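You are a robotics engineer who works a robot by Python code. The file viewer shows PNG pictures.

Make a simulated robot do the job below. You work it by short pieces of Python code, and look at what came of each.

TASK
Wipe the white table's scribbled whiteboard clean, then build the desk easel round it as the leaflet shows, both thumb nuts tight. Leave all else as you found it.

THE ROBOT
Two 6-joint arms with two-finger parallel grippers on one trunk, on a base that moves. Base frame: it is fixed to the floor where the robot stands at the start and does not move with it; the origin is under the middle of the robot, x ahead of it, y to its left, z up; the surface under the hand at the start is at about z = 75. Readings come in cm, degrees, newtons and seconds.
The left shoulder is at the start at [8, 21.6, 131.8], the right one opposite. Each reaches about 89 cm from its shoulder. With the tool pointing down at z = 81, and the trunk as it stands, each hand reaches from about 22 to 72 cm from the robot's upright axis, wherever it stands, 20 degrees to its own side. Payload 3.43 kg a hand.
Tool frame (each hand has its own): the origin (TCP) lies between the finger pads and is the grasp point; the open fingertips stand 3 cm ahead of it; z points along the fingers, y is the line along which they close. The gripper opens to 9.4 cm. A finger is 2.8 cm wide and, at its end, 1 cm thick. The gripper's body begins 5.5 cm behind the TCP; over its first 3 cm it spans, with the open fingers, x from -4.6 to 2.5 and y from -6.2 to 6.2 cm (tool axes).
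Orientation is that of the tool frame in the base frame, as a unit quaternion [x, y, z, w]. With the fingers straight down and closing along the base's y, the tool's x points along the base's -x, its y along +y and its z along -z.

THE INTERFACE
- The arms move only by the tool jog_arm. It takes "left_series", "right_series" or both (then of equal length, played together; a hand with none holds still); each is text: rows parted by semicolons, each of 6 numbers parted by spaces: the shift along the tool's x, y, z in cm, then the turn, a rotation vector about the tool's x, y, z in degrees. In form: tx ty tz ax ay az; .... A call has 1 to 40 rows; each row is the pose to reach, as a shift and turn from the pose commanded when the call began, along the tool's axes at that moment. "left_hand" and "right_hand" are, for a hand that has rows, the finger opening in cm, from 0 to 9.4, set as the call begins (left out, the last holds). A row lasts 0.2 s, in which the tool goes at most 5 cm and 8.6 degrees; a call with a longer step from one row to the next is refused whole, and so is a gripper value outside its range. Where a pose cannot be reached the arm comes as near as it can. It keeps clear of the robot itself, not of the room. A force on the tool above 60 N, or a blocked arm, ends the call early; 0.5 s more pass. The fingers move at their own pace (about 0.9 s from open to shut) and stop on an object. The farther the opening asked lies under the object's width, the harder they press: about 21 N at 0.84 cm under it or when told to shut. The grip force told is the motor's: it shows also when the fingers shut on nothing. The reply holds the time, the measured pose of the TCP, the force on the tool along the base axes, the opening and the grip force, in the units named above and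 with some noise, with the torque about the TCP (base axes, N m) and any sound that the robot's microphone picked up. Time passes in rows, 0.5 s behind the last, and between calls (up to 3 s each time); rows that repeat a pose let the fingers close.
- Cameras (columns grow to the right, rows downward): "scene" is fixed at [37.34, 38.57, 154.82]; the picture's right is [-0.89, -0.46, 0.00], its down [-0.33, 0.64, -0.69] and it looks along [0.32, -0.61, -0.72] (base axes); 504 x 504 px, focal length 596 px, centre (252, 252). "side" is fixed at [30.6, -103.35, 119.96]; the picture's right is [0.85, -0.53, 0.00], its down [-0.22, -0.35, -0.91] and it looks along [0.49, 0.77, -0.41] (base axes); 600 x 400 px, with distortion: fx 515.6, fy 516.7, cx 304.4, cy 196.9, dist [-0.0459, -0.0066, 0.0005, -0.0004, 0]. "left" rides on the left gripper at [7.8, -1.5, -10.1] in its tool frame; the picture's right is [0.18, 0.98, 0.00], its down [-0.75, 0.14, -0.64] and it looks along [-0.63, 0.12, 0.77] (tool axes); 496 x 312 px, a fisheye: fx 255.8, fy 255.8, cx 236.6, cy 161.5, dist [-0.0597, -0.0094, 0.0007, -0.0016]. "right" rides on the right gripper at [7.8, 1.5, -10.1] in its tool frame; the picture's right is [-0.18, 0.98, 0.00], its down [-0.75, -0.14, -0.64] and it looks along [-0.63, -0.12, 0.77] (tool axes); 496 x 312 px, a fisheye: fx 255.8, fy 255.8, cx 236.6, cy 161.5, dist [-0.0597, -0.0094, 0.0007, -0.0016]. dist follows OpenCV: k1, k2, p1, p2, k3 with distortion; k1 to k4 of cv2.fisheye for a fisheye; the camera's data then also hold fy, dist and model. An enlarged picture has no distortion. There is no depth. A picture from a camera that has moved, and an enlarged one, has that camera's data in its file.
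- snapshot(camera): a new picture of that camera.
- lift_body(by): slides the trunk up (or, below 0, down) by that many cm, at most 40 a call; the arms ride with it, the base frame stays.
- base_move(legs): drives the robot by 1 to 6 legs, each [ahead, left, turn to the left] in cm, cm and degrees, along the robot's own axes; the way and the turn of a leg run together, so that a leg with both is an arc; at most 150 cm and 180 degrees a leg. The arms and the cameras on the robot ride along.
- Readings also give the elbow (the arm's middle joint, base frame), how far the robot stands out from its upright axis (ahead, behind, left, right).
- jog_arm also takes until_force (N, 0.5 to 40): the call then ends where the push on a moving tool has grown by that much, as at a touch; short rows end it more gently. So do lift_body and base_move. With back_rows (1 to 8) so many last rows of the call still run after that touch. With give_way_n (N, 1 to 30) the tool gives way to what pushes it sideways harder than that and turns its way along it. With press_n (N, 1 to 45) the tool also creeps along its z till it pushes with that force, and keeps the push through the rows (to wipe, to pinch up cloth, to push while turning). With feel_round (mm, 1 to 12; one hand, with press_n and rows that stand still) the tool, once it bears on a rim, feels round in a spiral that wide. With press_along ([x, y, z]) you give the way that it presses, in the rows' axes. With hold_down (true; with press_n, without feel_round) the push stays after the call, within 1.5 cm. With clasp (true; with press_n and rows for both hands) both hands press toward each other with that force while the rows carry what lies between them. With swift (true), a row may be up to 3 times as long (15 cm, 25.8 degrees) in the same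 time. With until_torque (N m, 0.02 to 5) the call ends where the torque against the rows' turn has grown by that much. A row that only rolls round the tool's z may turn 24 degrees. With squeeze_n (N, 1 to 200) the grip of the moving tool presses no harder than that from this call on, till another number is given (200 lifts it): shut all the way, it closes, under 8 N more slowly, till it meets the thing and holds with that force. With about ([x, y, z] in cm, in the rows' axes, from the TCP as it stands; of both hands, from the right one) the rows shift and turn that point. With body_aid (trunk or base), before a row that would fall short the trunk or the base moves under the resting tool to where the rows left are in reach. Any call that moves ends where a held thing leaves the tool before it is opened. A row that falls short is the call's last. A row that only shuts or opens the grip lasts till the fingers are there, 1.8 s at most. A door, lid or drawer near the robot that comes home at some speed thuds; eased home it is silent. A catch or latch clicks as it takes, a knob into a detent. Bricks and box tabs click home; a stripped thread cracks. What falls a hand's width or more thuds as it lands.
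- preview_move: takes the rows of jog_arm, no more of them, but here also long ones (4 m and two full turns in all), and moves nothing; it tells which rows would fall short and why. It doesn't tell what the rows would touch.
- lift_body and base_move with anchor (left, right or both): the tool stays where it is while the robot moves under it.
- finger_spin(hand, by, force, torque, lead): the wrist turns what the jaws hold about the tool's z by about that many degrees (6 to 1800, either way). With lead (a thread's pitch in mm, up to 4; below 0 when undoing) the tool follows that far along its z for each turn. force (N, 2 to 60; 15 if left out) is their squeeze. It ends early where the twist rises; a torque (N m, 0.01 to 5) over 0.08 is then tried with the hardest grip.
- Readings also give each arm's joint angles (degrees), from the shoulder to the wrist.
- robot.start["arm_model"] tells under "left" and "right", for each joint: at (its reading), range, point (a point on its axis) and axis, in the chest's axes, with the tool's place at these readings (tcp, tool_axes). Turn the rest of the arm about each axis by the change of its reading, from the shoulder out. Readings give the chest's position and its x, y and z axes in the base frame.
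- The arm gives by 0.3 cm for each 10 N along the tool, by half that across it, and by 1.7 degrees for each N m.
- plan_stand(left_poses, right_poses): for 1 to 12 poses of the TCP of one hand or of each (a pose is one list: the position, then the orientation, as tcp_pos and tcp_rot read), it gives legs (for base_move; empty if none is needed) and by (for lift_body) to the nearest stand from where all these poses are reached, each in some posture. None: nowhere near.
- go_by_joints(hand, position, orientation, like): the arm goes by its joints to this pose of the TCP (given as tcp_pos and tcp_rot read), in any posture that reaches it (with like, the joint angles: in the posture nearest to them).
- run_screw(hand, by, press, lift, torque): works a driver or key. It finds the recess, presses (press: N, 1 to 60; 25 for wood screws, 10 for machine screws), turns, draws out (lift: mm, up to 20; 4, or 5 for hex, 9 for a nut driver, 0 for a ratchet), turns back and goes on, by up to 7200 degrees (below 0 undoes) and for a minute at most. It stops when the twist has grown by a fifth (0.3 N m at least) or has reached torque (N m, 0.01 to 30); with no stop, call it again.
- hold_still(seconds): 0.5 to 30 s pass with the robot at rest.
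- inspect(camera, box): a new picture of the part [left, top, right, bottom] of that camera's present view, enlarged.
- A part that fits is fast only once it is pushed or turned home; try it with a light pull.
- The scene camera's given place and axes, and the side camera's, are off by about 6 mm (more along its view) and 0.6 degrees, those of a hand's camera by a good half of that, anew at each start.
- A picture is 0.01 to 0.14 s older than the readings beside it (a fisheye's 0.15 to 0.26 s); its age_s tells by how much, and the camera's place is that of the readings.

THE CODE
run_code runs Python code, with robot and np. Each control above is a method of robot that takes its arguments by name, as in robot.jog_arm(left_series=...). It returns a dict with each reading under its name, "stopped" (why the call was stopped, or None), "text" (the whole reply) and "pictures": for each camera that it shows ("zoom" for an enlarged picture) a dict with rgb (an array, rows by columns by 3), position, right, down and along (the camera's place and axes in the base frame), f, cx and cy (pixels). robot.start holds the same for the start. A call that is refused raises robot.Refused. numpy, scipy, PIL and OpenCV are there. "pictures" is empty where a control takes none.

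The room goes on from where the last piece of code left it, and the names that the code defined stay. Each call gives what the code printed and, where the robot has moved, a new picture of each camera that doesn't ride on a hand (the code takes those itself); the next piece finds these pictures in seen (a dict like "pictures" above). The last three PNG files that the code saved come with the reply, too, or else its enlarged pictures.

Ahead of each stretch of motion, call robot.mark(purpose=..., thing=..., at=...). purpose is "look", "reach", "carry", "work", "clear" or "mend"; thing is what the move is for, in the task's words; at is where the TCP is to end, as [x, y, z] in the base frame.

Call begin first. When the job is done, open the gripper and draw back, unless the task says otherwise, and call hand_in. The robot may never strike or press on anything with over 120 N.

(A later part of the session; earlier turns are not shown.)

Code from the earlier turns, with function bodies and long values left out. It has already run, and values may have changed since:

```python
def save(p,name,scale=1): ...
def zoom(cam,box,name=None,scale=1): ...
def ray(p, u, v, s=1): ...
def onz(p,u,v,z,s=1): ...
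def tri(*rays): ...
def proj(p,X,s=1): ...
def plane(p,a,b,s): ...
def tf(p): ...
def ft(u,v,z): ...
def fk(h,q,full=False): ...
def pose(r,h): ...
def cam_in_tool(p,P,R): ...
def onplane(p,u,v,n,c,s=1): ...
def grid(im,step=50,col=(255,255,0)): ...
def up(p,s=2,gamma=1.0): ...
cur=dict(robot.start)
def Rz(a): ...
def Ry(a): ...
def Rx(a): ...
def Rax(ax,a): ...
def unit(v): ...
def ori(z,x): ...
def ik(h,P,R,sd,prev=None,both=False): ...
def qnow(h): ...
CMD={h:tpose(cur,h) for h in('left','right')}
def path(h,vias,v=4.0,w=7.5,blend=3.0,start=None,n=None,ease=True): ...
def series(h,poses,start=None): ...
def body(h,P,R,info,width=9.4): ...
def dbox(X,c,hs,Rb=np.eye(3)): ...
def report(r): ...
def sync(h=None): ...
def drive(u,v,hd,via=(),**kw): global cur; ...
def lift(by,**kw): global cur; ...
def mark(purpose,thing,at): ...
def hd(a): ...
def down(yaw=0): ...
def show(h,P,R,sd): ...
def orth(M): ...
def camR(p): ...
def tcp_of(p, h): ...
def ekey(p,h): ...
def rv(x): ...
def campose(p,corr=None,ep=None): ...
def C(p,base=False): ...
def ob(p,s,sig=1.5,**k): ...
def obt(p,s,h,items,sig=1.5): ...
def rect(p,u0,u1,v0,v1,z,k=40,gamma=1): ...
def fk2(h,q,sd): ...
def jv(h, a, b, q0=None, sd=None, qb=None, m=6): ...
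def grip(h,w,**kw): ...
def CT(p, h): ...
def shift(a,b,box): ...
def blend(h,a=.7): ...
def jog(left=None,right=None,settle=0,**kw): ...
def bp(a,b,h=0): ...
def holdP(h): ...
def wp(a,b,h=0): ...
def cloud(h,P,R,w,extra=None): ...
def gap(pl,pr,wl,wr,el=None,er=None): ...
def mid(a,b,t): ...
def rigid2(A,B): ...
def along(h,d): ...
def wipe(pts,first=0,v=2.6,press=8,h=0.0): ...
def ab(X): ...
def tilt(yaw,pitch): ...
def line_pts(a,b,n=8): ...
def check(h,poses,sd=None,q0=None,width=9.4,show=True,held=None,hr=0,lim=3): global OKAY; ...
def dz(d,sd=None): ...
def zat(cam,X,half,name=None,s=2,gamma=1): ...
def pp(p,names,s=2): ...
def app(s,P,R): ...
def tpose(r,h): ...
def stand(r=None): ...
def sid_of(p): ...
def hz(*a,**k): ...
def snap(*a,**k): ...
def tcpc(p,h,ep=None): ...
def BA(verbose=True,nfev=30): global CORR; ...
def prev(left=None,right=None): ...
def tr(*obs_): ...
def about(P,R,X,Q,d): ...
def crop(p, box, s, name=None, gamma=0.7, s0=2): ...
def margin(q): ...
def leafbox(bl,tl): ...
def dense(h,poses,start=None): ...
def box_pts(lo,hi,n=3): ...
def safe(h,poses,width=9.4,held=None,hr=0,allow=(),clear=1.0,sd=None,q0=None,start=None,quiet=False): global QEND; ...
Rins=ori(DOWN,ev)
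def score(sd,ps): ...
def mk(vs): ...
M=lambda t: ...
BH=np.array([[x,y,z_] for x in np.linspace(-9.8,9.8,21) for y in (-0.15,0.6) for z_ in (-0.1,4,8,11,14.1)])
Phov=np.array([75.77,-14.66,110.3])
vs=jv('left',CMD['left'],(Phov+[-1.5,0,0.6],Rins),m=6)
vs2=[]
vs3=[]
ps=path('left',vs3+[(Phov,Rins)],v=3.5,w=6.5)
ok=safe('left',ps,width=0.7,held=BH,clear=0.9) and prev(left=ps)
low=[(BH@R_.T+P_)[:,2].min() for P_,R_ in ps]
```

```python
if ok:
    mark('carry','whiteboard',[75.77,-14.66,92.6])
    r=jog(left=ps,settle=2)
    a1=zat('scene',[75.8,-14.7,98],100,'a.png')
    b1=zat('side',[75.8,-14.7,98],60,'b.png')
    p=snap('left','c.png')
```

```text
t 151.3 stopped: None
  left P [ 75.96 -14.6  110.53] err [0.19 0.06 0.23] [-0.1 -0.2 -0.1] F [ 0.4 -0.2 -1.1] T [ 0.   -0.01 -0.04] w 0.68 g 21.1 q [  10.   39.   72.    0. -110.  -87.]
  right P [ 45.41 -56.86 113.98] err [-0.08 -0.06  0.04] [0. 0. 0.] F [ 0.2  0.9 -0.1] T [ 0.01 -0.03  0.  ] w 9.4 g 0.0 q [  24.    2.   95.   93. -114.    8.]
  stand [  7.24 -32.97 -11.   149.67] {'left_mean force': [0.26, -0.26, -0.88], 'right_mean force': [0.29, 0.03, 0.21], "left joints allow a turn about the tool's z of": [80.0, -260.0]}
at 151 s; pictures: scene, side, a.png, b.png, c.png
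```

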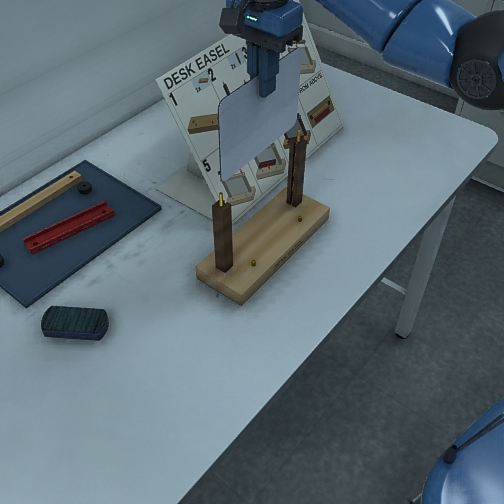

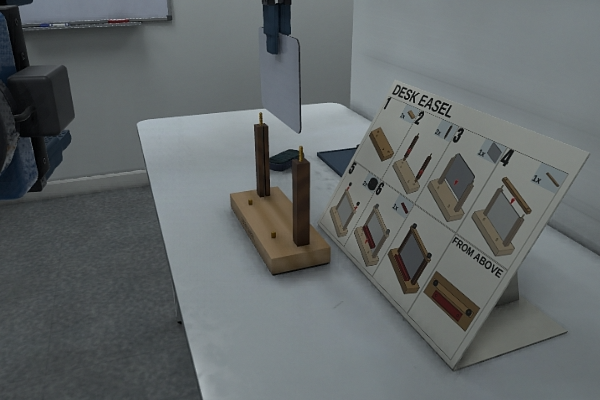

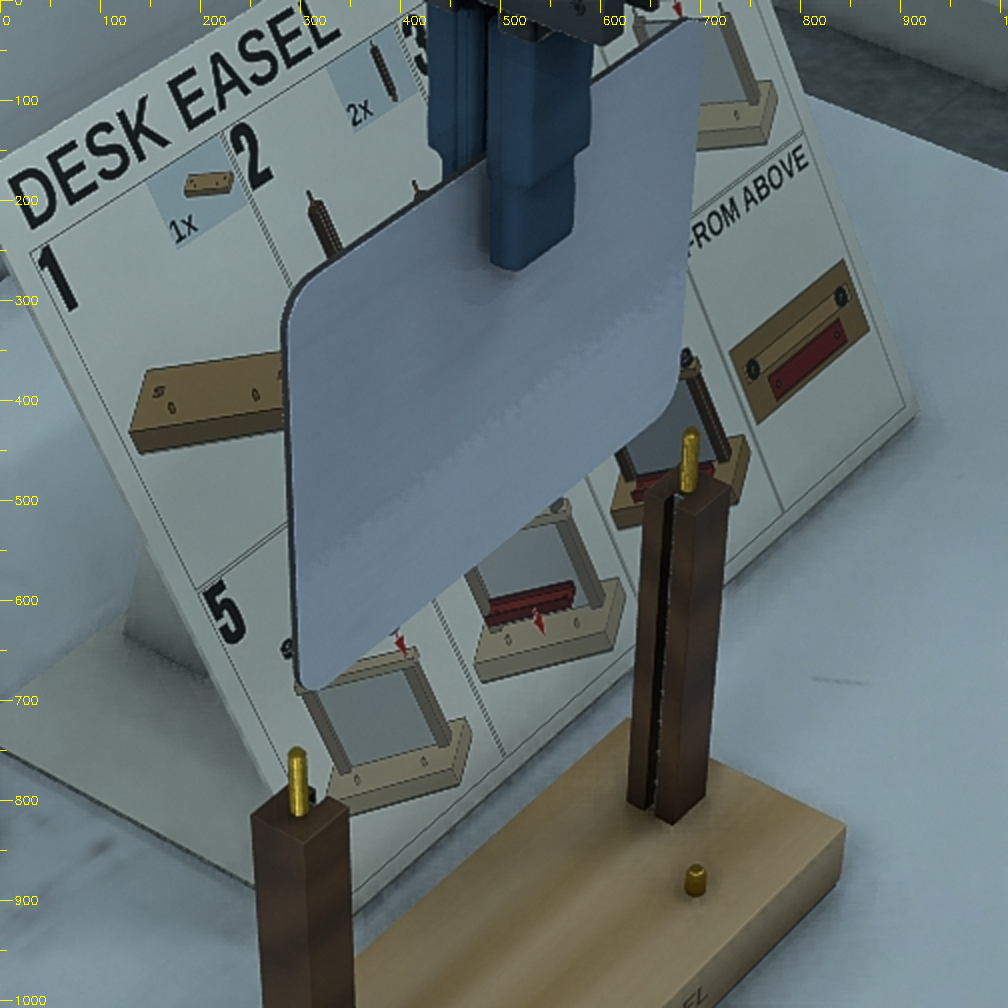

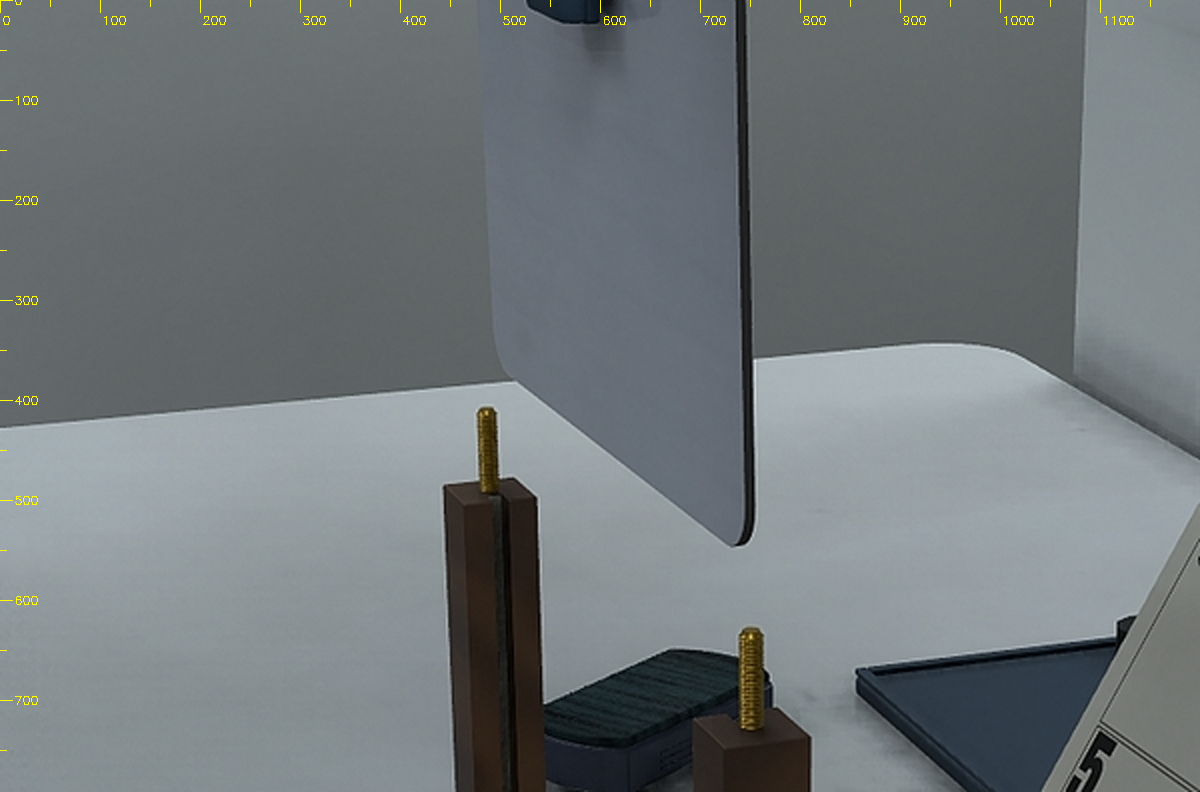

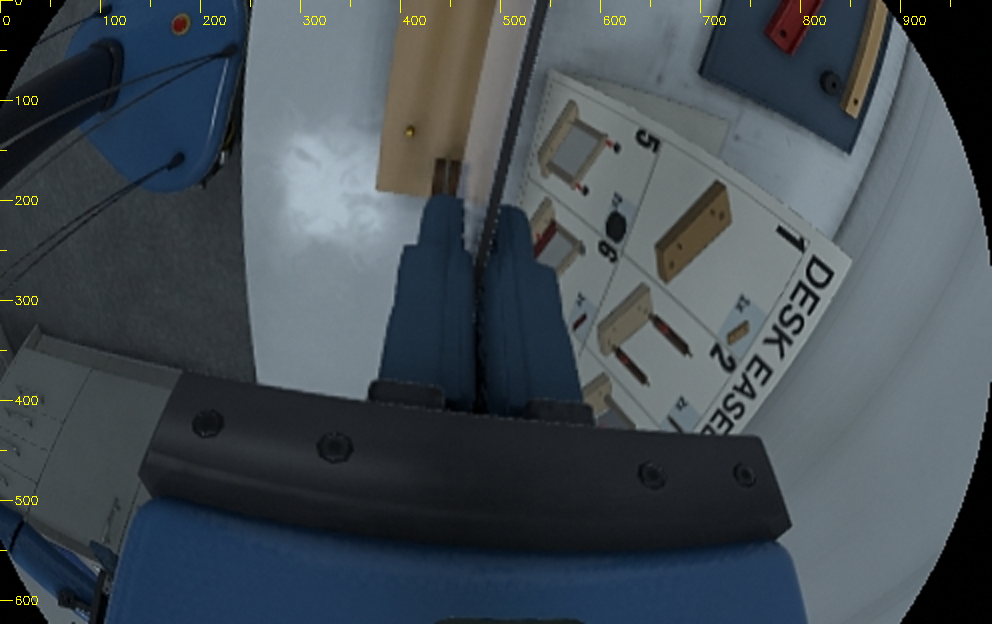

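```python
PLt=np.array([75.47,-4.22,92.7]);PRt=np.array([76.07,-25.1,92.7])
sL=zat('scene',PLt+[0,0,3.5],42,'a.png',gamma=.7)
sR=zat('scene',PRt+[0,0,3.5],42,'b.png',gamma=.7)
```

```text
at 151 s; pictures: a.png, b.png
```

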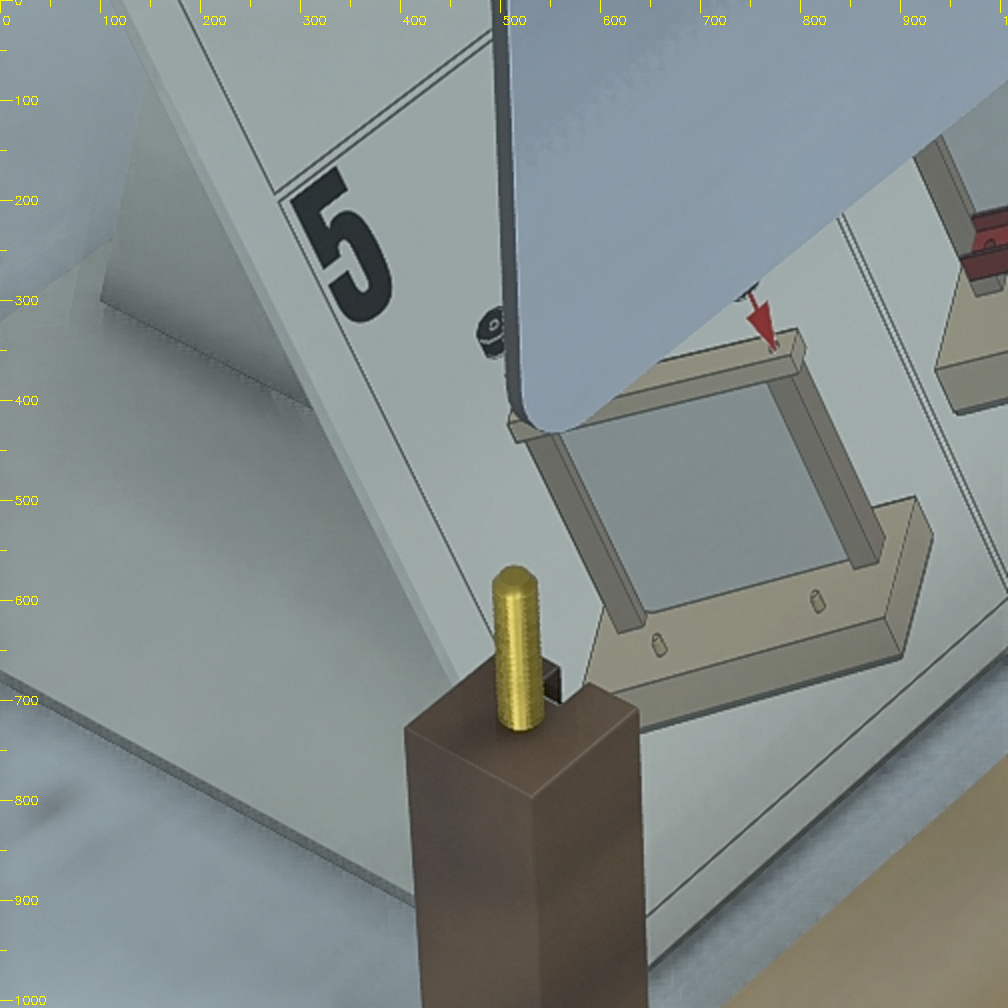

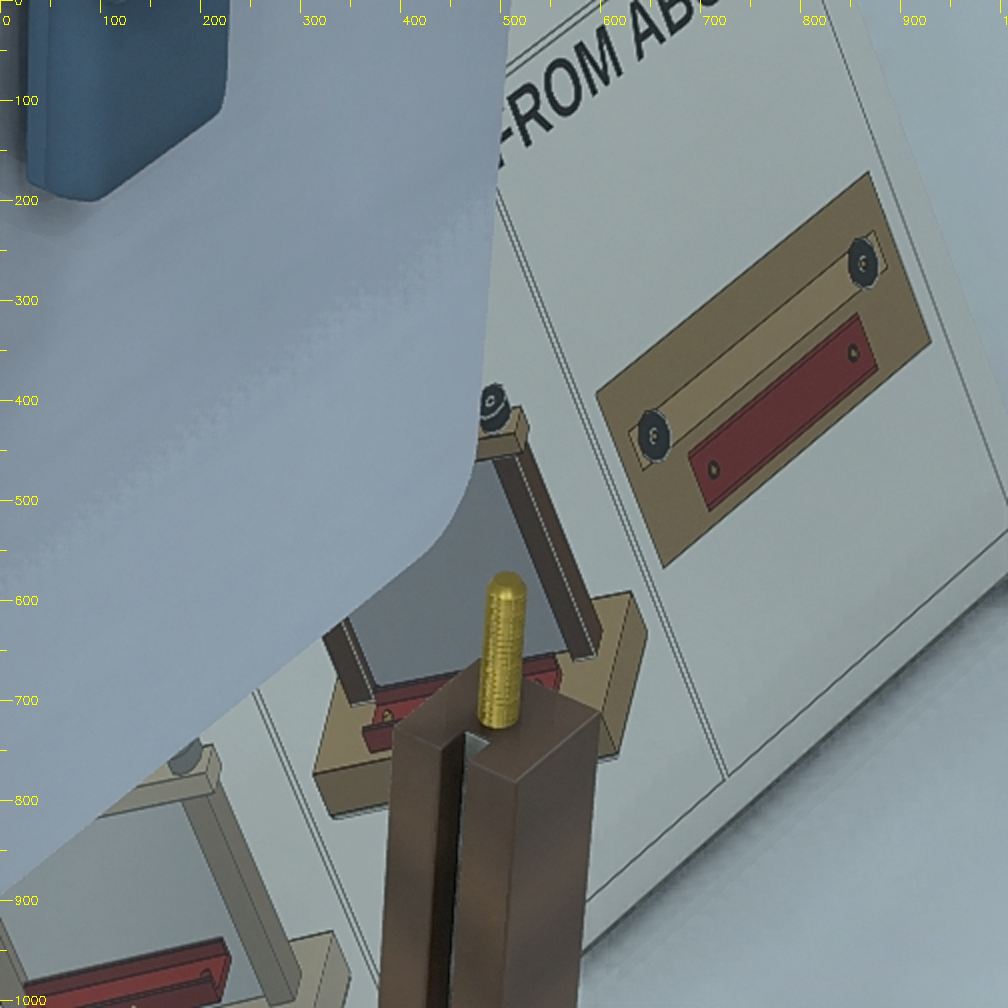

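```python
dL=zat('side',PLt+[0,0,3.5],33,'a.png',gamma=.7)
dR=zat('side',PRt+[0,0,3.5],33,'b.png',gamma=.7)
```

```text
at 151 s; pictures: a.png, b.png
```

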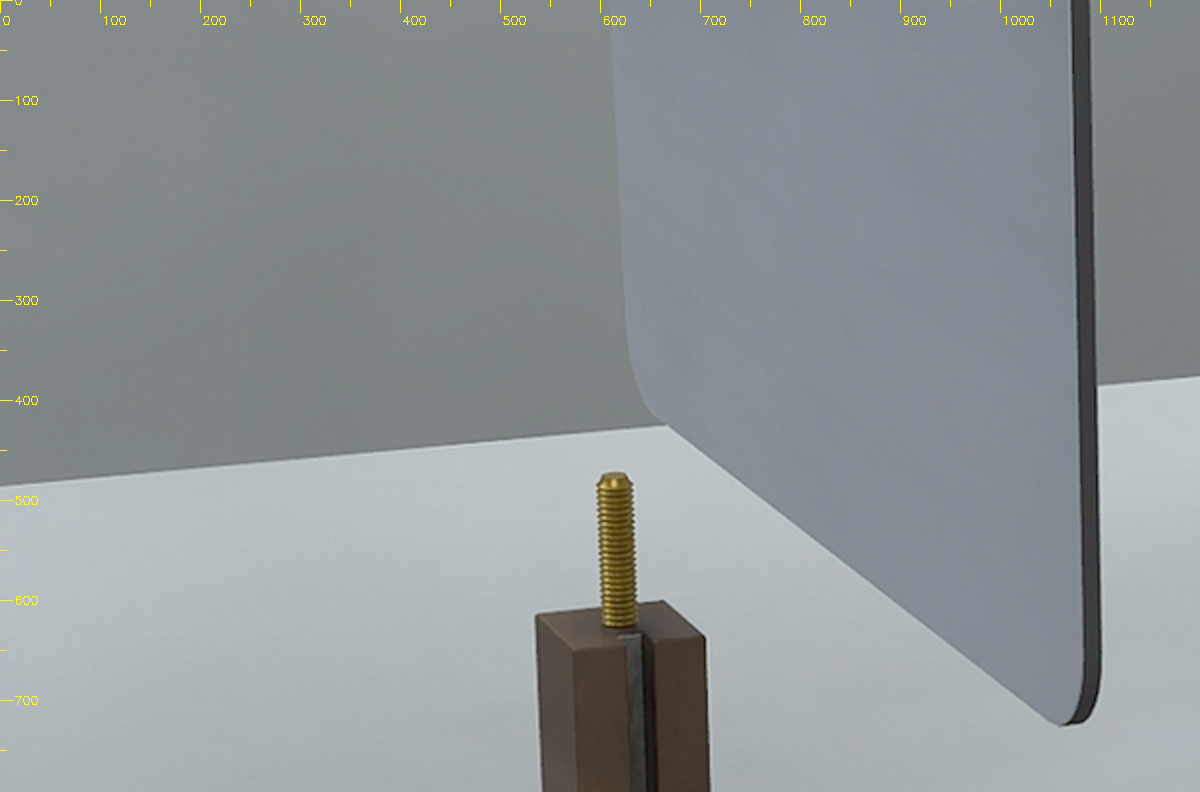

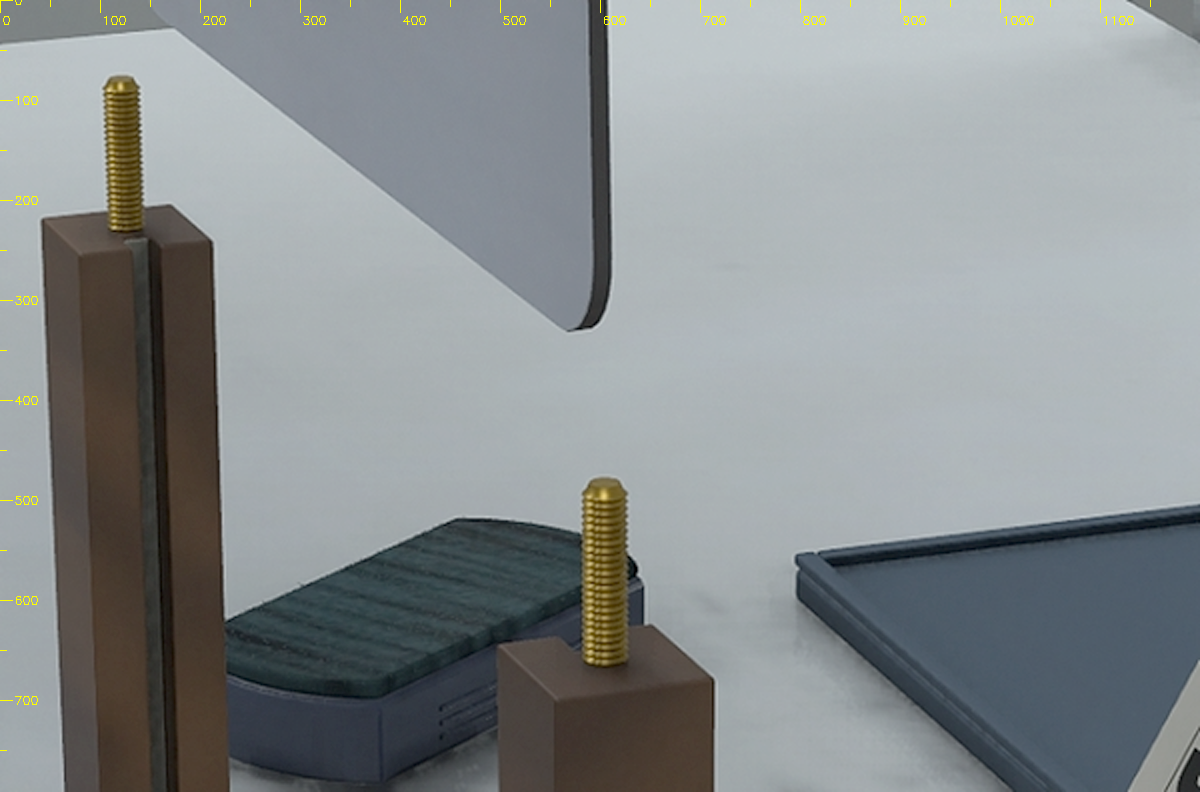

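```python
from scipy.ndimage import map_coordinates,gaussian_filter
def edge(p,a,b,r=6,n=30,sign=0,s=2):
    im=gaussian_filter(p['rgb'].astype(float),(0.6,0.6,0));a=np.array(a,float);b=np.array(b,float);t=unit(np.r_[b-a,0])[:2];nn=np.array([t[1],-t[0]])
    off=np.arange(-r,r+.01,0.25);ts=np.linspace(0,1,n);o=[]
    for k in ts:
        prof=0
        for j in(-2,0,2):
            X=(a+(b-a)*k+j*t)[None]+off[:,None]*nn
            X=X/s-PXO
            prof=prof+np.stack([map_coordinates(im[...,c_],[X[:,1],X[:,0]],order=3,mode='nearest',prefilter=False) for c_ in range(3)],1)
        g=np.gradient(prof,axis=0);g=np.linalg.norm(g,axis=1) if sign==0 else sign*g.sum(1)
        o.append(off[np.argmax(g)])
    o=np.array(o);w=np.ones(n)
    for _ in range(8):
        c_=np.polyfit(ts,o,1,w=w);res=o-np.polyval(c_,ts);w=1/np.sqrt(1+(res/0.5)**2)
    return a+nn*np.polyval(c_,0),b+nn*np.polyval(c_,1),round(float(np.median(np.abs(res))),2)
PXO=0.5
def plane_of(p,a,b):
    c_=C(p);o,d1=ray(c_,*a,2);_,d2=ray(c_,*b,2);n_=unit(np.cross(d1,d2));return n_,n_@o
def vline(pl1,pl2,zs):
    return [np.linalg.solve(np.array([pl1[0],pl2[0],[0,0,1]]),[pl1[1],pl2[1],z_]) for z_ in zs]
eLs=edge(sL,(508,10),(521,370));eLd=edge(dL,(610,10),(626,320))
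eRs=edge(sR,(510,10),(478,440));eRd=edge(dR,(588,5),(593,260));eRd2=edge(dL,(1071,10),(1083,650))
print(eLs,eLd,eRs,eRd,eRd2,sep='\n')
print('L front edge',np.round(vline(plane_of(sL,*eLs[:2]),plane_of(dL,*eLd[:2]),[92.7,97.5,102]),2))
print('R front edge',np.round(vline(plane_of(sR,*eRs[:2]),plane_of(dL,*eRd2[:2]),[92.7,97.5,102]),2))
print('studL top',tr((sL,515,576,2),(dL,614,475,2)));print('studR top',tr((sR,507,580,2),(dR,604,482,2)))
print('L corners: front-in',tr((sL,638,709,2),(dL,573,651,2)),'front-out',tr((sL,531,798,2),(dL,535,614,2)),'back-out',tr((sL,405,730,2),(dL,663,600,2)))
print('L groove mouth: front',tr((sL,590,683,2),(dL,626,646,2)),'back',tr((sL,560,667,2),(dL,653,643,2)))
print('R corners: front-in',tr((sR,516,782,2),(dR,498,646,2)),'front-out',tr((sR,600,712,2),(dR,554,701,2)),'back-in',tr((sR,394,725,2),(dR,651,625,2)))
print('R groove mouth: front',tr((sR,466,759,2),(dR,559,638,2)))
be=edge(dL,(700,451),(1030,705));bs=edge(sL,(600,406),(1000,86));print(be,bs)
n1,c1=plane_of(dL,*be[:2]);n2,c2=plane_of(sL,*bs[:2])
print('bottom',[np.linalg.solve(np.array([n1,n2,[0,1,0]]),[c1,c2,v_]).round(2) for v_ in(-6,-15,-23)])
```

```text
(array([507.31,  10.02]), array([520.53, 370.02]), 0.24)
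(array([609.96,  10.  ]), array([625.48, 320.03]), 0.14)
(array([510.65,  10.05]), array([477.71, 439.98]), 0.36)
(array([588.2,   5. ]), array([593.19, 260.  ]), 0.06)
(array([1070.86,   10.  ]), array([1083.36,  649.99]), 0.11)
L front edge [[ 75.7   -4.69  92.7 ]
 [ 75.64  -4.67  97.5 ]
 [ 75.59  -4.66 102.  ]]
R front edge [[ 76.3  -24.32  92.7 ]
 [ 76.24 -24.31  97.5 ]
 [ 76.19 -24.29 102.  ]]
studL top (array([75.47, -4.2 , 95.14]), [0.03, 0.03])
studR top (array([ 76.1 , -25.05,  95.13]), [0.02, 0.02])
L corners: front-in (array([74.42, -5.29, 92.72]), [0.01, 0.01]) front-out (array([74.37, -3.14, 92.72]), [0.02, 0.02]) back-out (array([76.49, -3.09, 92.71]), [0.03, 0.03])
L groove mouth: front (array([75.26, -5.29, 92.7 ]), [0.03, 0.03]) back (array([75.73, -5.26, 92.71]), [0.0, 0.0])
R corners: front-in (array([ 75.  , -24.02,  92.71]), [0.01, 0.01]) front-out (array([ 75.04, -26.14,  92.71]), [0.0, 0.0]) back-in (array([ 77.13, -23.97,  92.73]), [0.01, 0.01])
R groove mouth: front (array([ 75.85, -23.99,  92.72]), [0.01, 0.01])
(array([700.04, 450.94]), array([1028.93,  706.39]), 0.06) (array([601.3 , 407.62]), array([1000.06,   86.07]), 0.17)
bottom [array([75.52, -6.  , 96.67]), array([ 75.81, -15.  ,  96.69]), array([ 76.07, -23.  ,  96.71])]
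at 151 s; pictures: none, as the robot has not moved
```

```python
print(CMD['left'][0],tpose(cur,'left')[0])
P0,R0=CMD['left'];P0=np.array(P0)
Xb=np.array([75.95,-14.5,96.7]);Q=Ry(0.68)
def corr(t,dzz):
    Qt=Ry(0.68*t);return (Xb+Qt@(P0-Xb)+np.array([-0.31*t,-0.15*t,dzz]),Qt@R0)
ps=[corr(.6,-0.3),corr(1,-1.0),corr(1,-2.0),corr(1,-3.0),corr(1,-3.55)]
if prev(left=ps):
    r=jog(left=ps,settle=2,until_force=3)
    sL=zat('scene',PLt+[0,0,2.5],42,'a.png',gamma=.7);sR=zat('scene',PRt+[0,0,2.5],42,'b.png',gamma=.7)
    dL=zat('side',[75.8,-14,95],33,'c.png',gamma=.7)
```

```text
[ 75.91 -14.62 110.46] [ 75.96 -14.6  110.53]
preview: every row is in reach
t 153.4 stopped: None
  left P [ 75.71 -14.73 106.98] err [-0.05  0.04  0.07] [ 0.   0.1 -0. ] F [-0.4 -0.7 -1.3] T [ 0.   -0.01  0.02] w 0.68 g 20.8 q [  10.   38.   67.    0. -105.  -87.]
  right P [ 45.46 -56.86 113.96] err [ 0.03 -0.02 -0.01] [0. 0. 0.] F [ 1.  -0.6  0.2] T [-0.02 -0.02  0.01] w 9.4 g 0.1 q [  24.    2.   95.   93. -114.    8.]
  stand [  7.2  -32.98 -11.   149.51] {'left_mean force': [-0.19, -0.02, -0.79], 'right_mean force': [-0.11, -0.13, 0.16], "left joints allow a turn about the tool's z of": [80.0, -250.0]}
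at 153 s; pictures: scene, side, a.png, b.png, c.png
```

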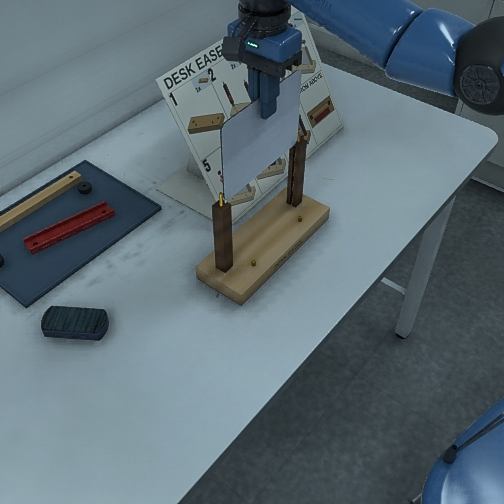

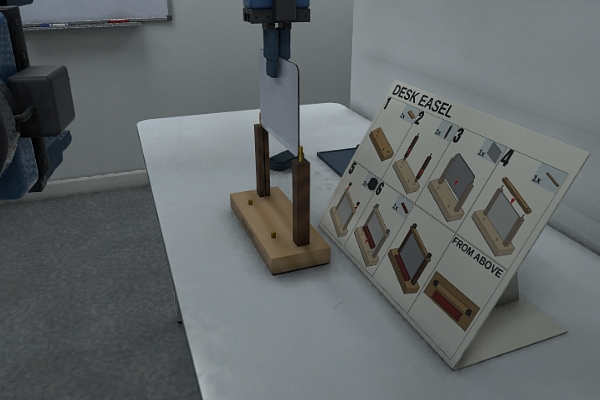

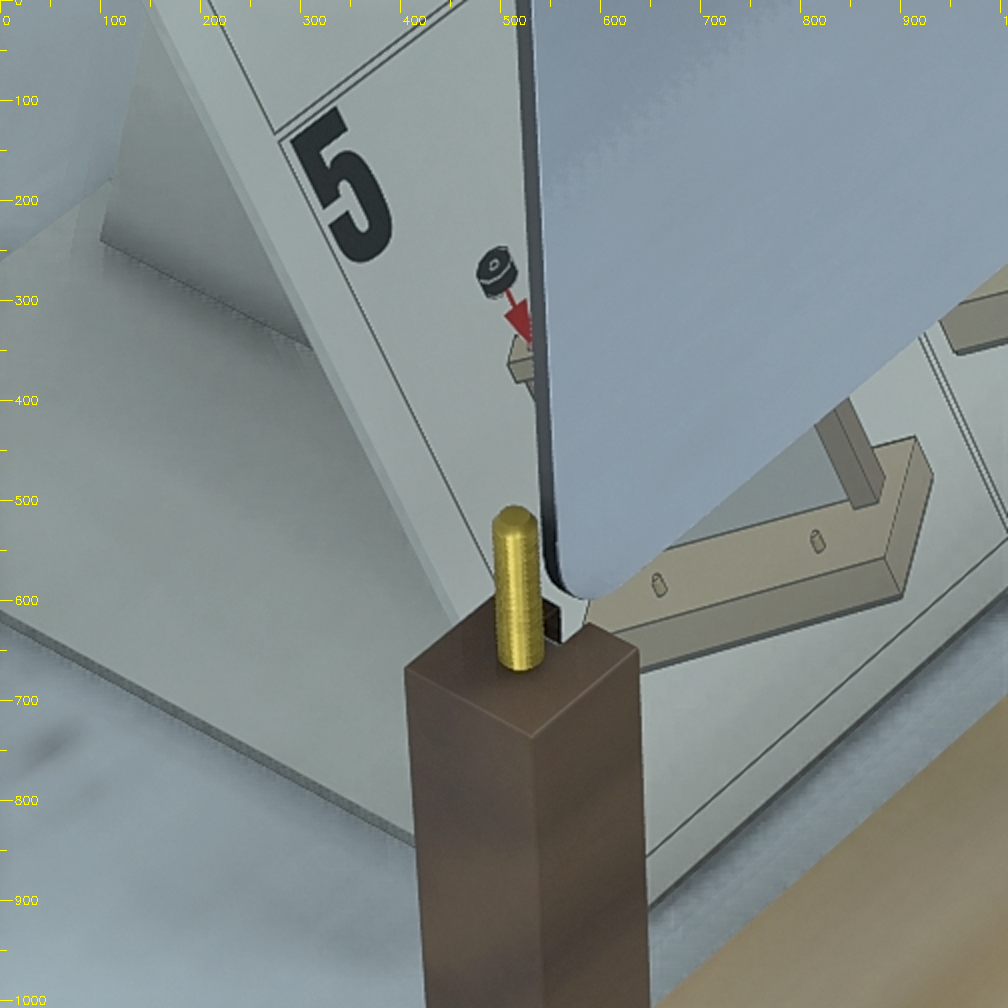

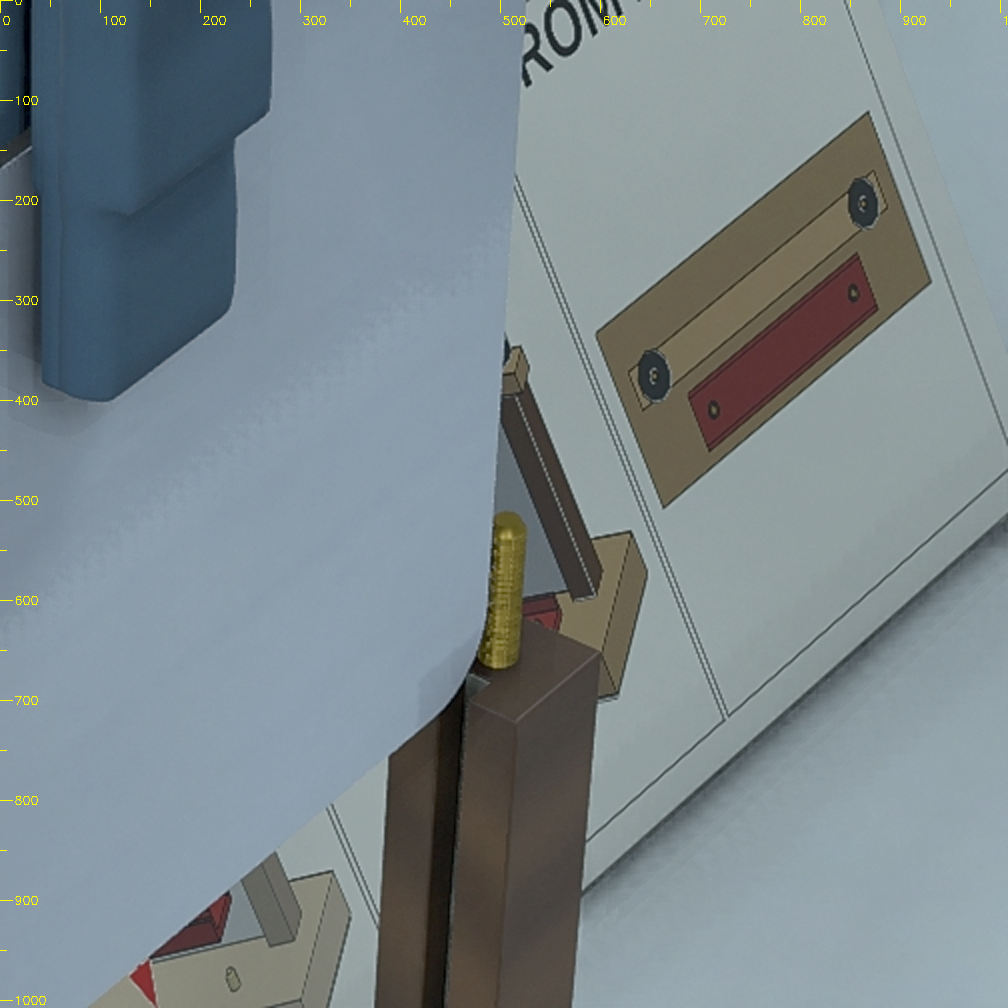

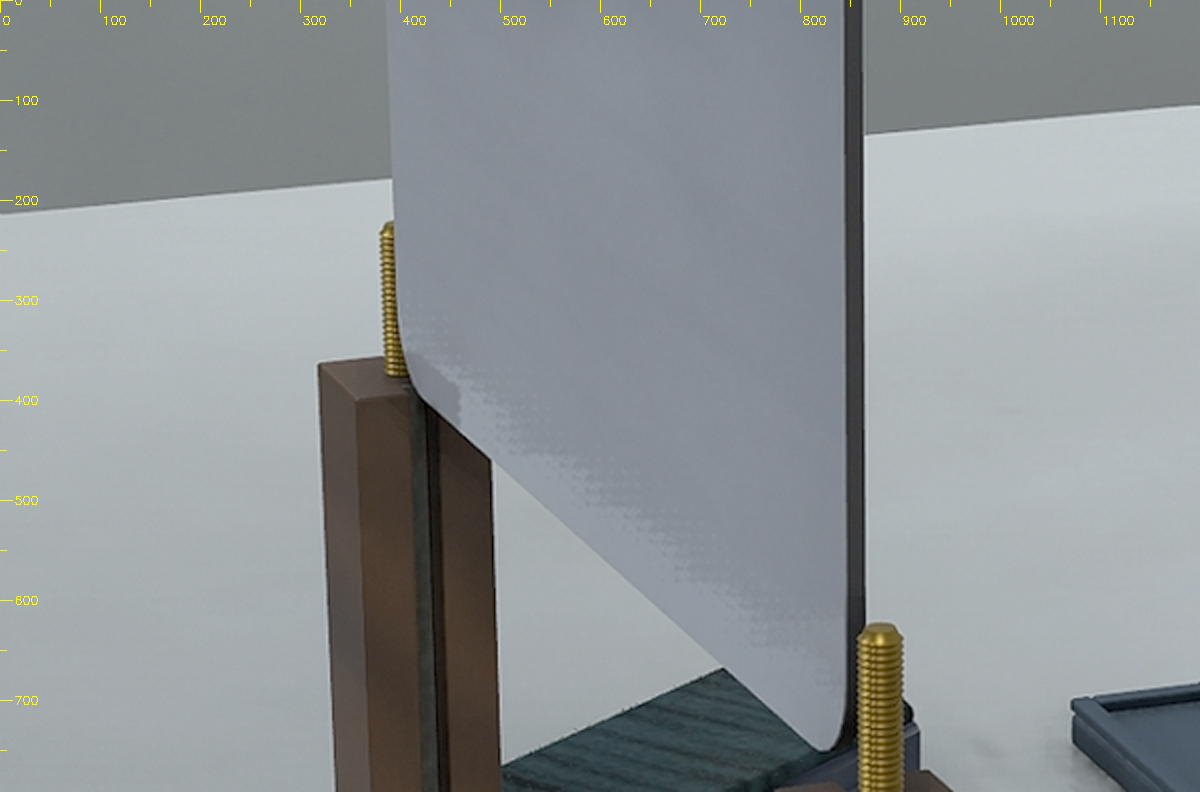

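```python
eLs=edge(sL,(532,10),(555,540));eLd=edge(dL,(385,10),(395,210))
eRs=edge(sR,(525,10),(494,520));eRd=edge(dL,(844,10),(847,690))
print(eLs,eLd,eRs,eRd,sep='\n')
print('L front edge',np.round(vline(plane_of(sL,*eLs[:2]),plane_of(dL,*eLd[:2]),[93.5,97.5,102]),2))
print('R front edge',np.round(vline(plane_of(sR,*eRs[:2]),plane_of(dL,*eRd[:2]),[93.5,97.5,102]),2))
be=edge(dL,(500,468),(715,660));bs=edge(sL,(620,586),(1000,268));print(be,bs)
n1,c1=plane_of(dL,*be[:2]);n2,c2=plane_of(sL,*bs[:2])
print('bottom',[np.linalg.solve(np.array([n1,n2,[0,1,0]]),[c1,c2,v_]).round(2) for v_ in(-5.28,-15,-24)])
print('L corners: front-in',tr((sL,638,649,2),(dL,357,401,2)),'front-out',tr((sL,531,738,2),(dL,318,364,2)))
print('studR',tr((sR,507,520,2),(dL,880,627,2)))
```

```text
(array([531.32,  10.03]), array([556.82, 539.92]), 0.27)
(array([386.  ,   9.95]), array([393.25, 210.09]), 0.12)
(array([525.66,  10.04]), array([492.81, 519.93]), 0.25)
(array([843.87,  10.  ]), array([846.99, 690.  ]), 0.15)
L front edge [[ 75.28  -4.78  93.5 ]
 [ 75.29  -4.76  97.5 ]
 [ 75.31  -4.75 102.  ]]
R front edge [[ 75.88 -24.41  93.5 ]
 [ 75.9  -24.4   97.5 ]
 [ 75.91 -24.39 102.  ]]
(array([500.46, 467.49]), array([715.44, 659.51]), 0.08) (array([620.51, 586.61]), array([1000.62,  268.74]), 0.13)
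bottom [array([75.08, -5.28, 93.09]), array([ 75.4 , -15.  ,  93.08]), array([ 75.71, -24.  ,  93.08])]
L corners: front-in (array([74.44, -5.3 , 92.7 ]), [0.01, 0.01]) front-out (array([74.38, -3.15, 92.71]), [0.01, 0.01])
studR (array([ 76.1 , -25.05,  95.13]), [0.01, 0.01])
at 153 s; pictures: none, as the robot has not moved
```

```python
Pm,Rm=tpose(cur,'left');P0,R0=CMD['left'];P0=np.array(P0);print(P0,Pm)
dd=np.array([0.06,-0.04,0])
ps=[(P0+dd+[0,0,-h_],R0) for h_ in (0.0,0.15,0.3,0.45,0.6,0.8,1.1,1.5,2.0,2.5)]
mark('work','whiteboard',[75.77,-14.66,92.6])
r=jog(left=ps,until_force=2.5,settle=1)
sL=zat('scene',PLt+[0,0,0.5],42,'a.png',gamma=.7);sR=zat('scene',PRt+[0,0,0.5],42,'b.png',gamma=.7)
dL=zat('side',[75.8,-14,92],36,'c.png',gamma=.7)
```

```text
[ 75.71 -14.73 106.98] [ 75.71 -14.73 106.98]
t 155.9 stopped: None
  left P [ 75.85 -14.66 104.48] err [0.09 0.11 0.  ] [0. 0. 0.] F [-0.4 -0.7 -0.2] T [-0.03  0.01 -0.03] w 0.68 g 21.1 q [  10.   37.   63.    0. -101.  -87.]
  right P [ 45.51 -56.86 113.97] err [0.05 0.   0.01] [0. 0. 0.] F [-0.   0.1  0.1] T [ 0.02 -0.01  0.02] w 9.4 g 0.1 q [  24.    2.   95.   93. -114.    8.]
  stand [  7.22 -32.99 -11.   149.51] {"left joints allow a turn about the tool's z of": [80.0, -260.0]}
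at 156 s; pictures: scene, side, a.png, b.png, c.png
```

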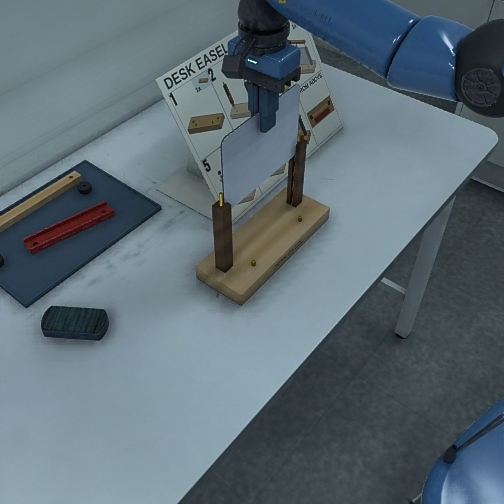

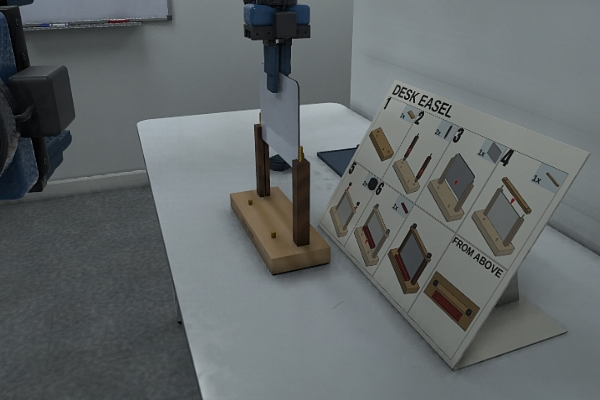

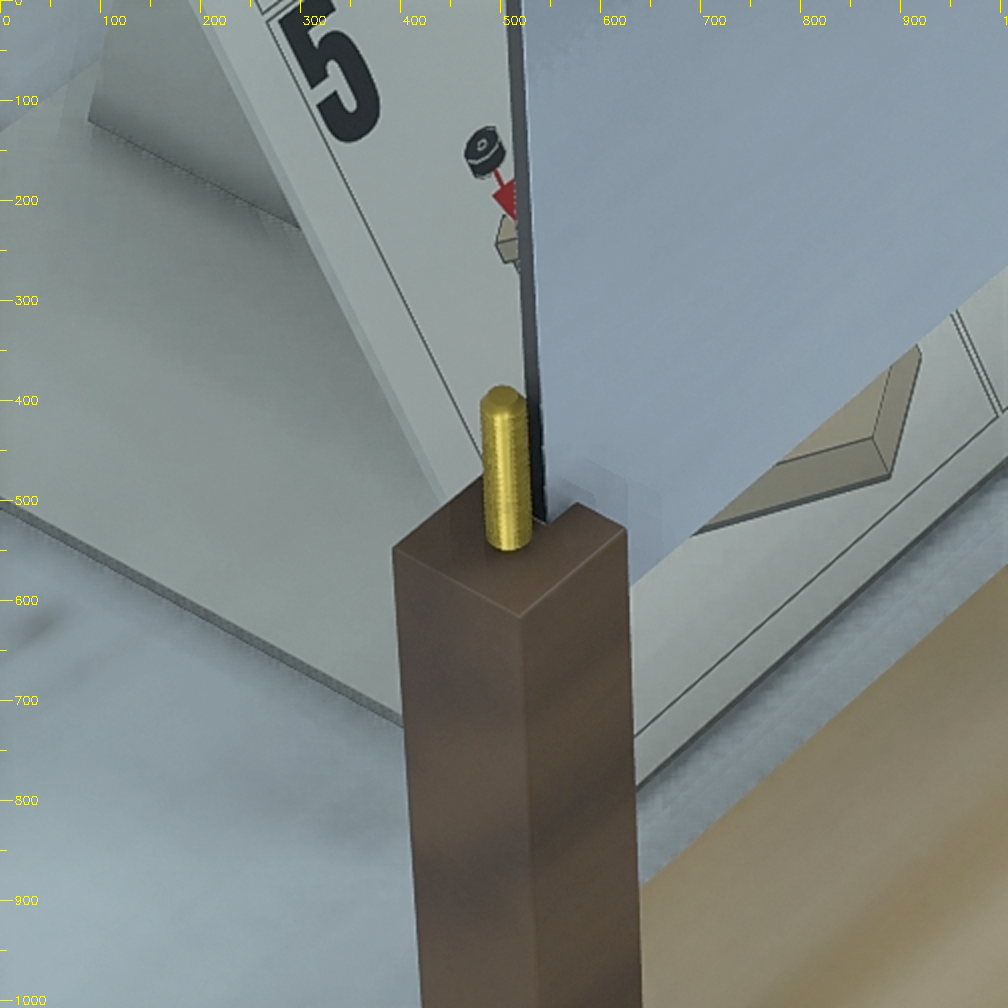

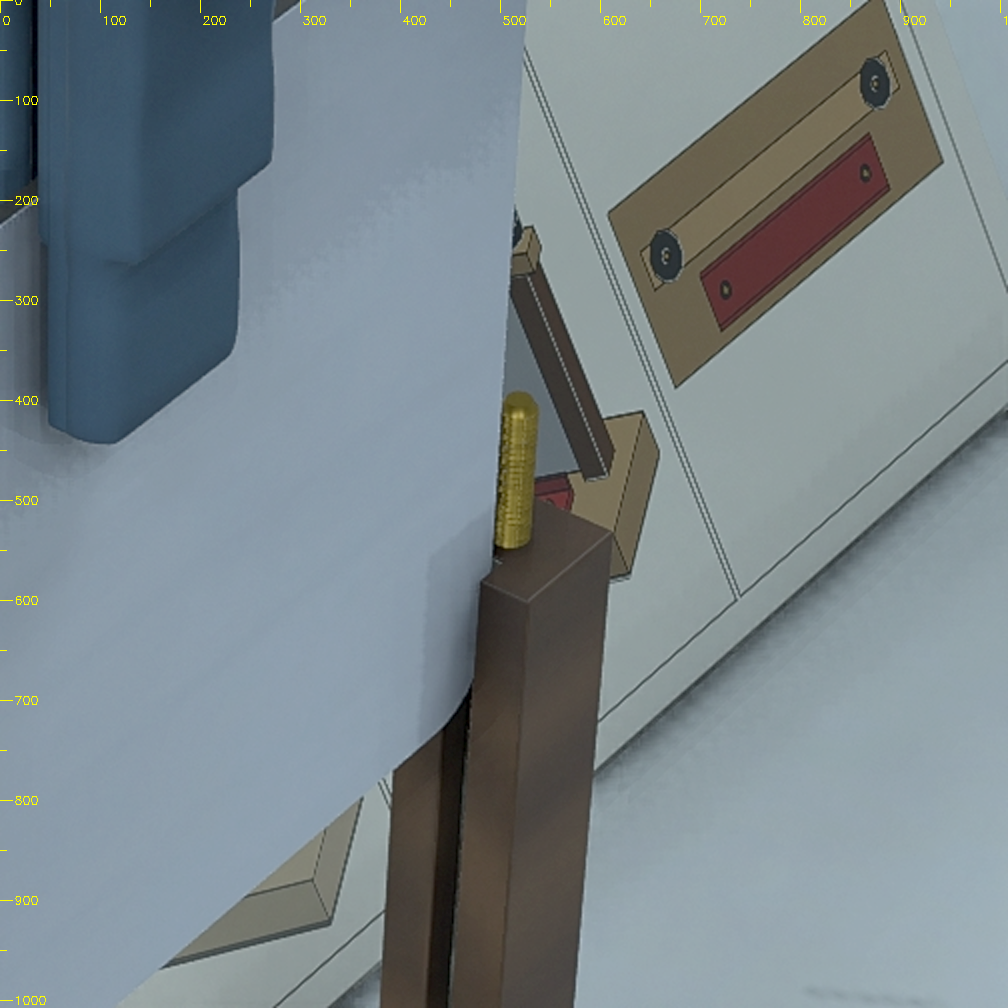

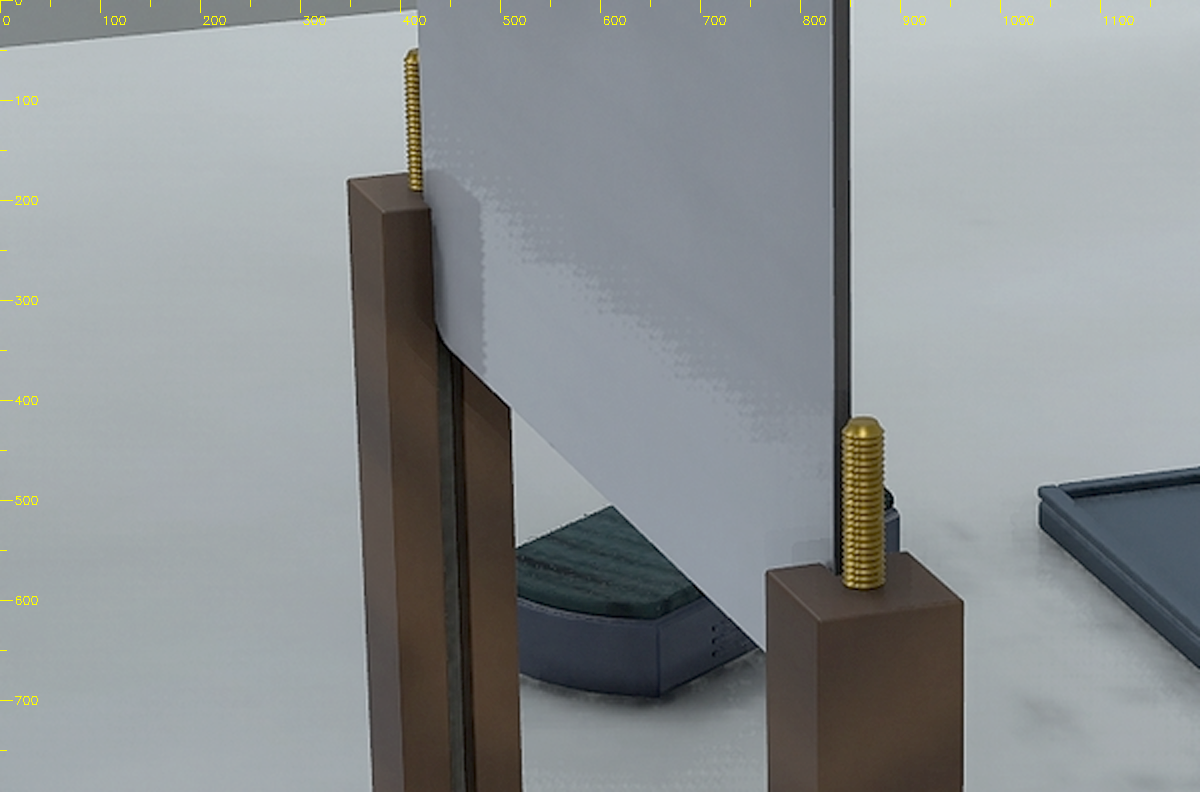

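```python
r=lift(-12.3,until_force=4)
sL=zat('scene',[75.6,-10,84],75,'a.png',gamma=.7)
dL=zat('side',[75.8,-14,86],60,'c.png',gamma=.7)
```

```text
t 164.0 stopped: the force on the tool changed by as much as was asked; the commanded pose is now the measured one
  left P [ 75.83 -14.74  92.33] err [0. 0. 0.] [0. 0. 0.] F [0.7 0.1 0.5] T [ 0.09 -0.    0.01] w 0.68 g 21.1 q [  10.   37.   63.    0. -101.  -87.]
  right P [ 45.42 -56.8  101.72] err [0. 0. 0.] [0. 0. 0.] F [-0.2 -0.4  0.9] T [0.02 0.01 0.04] w 9.4 g 0.1 q [  24.    2.   95.   93. -114.    8.]
  stand [  7.17 -32.91 -11.   137.48] {}
at 164 s; pictures: scene, side, a.png, c.png
```

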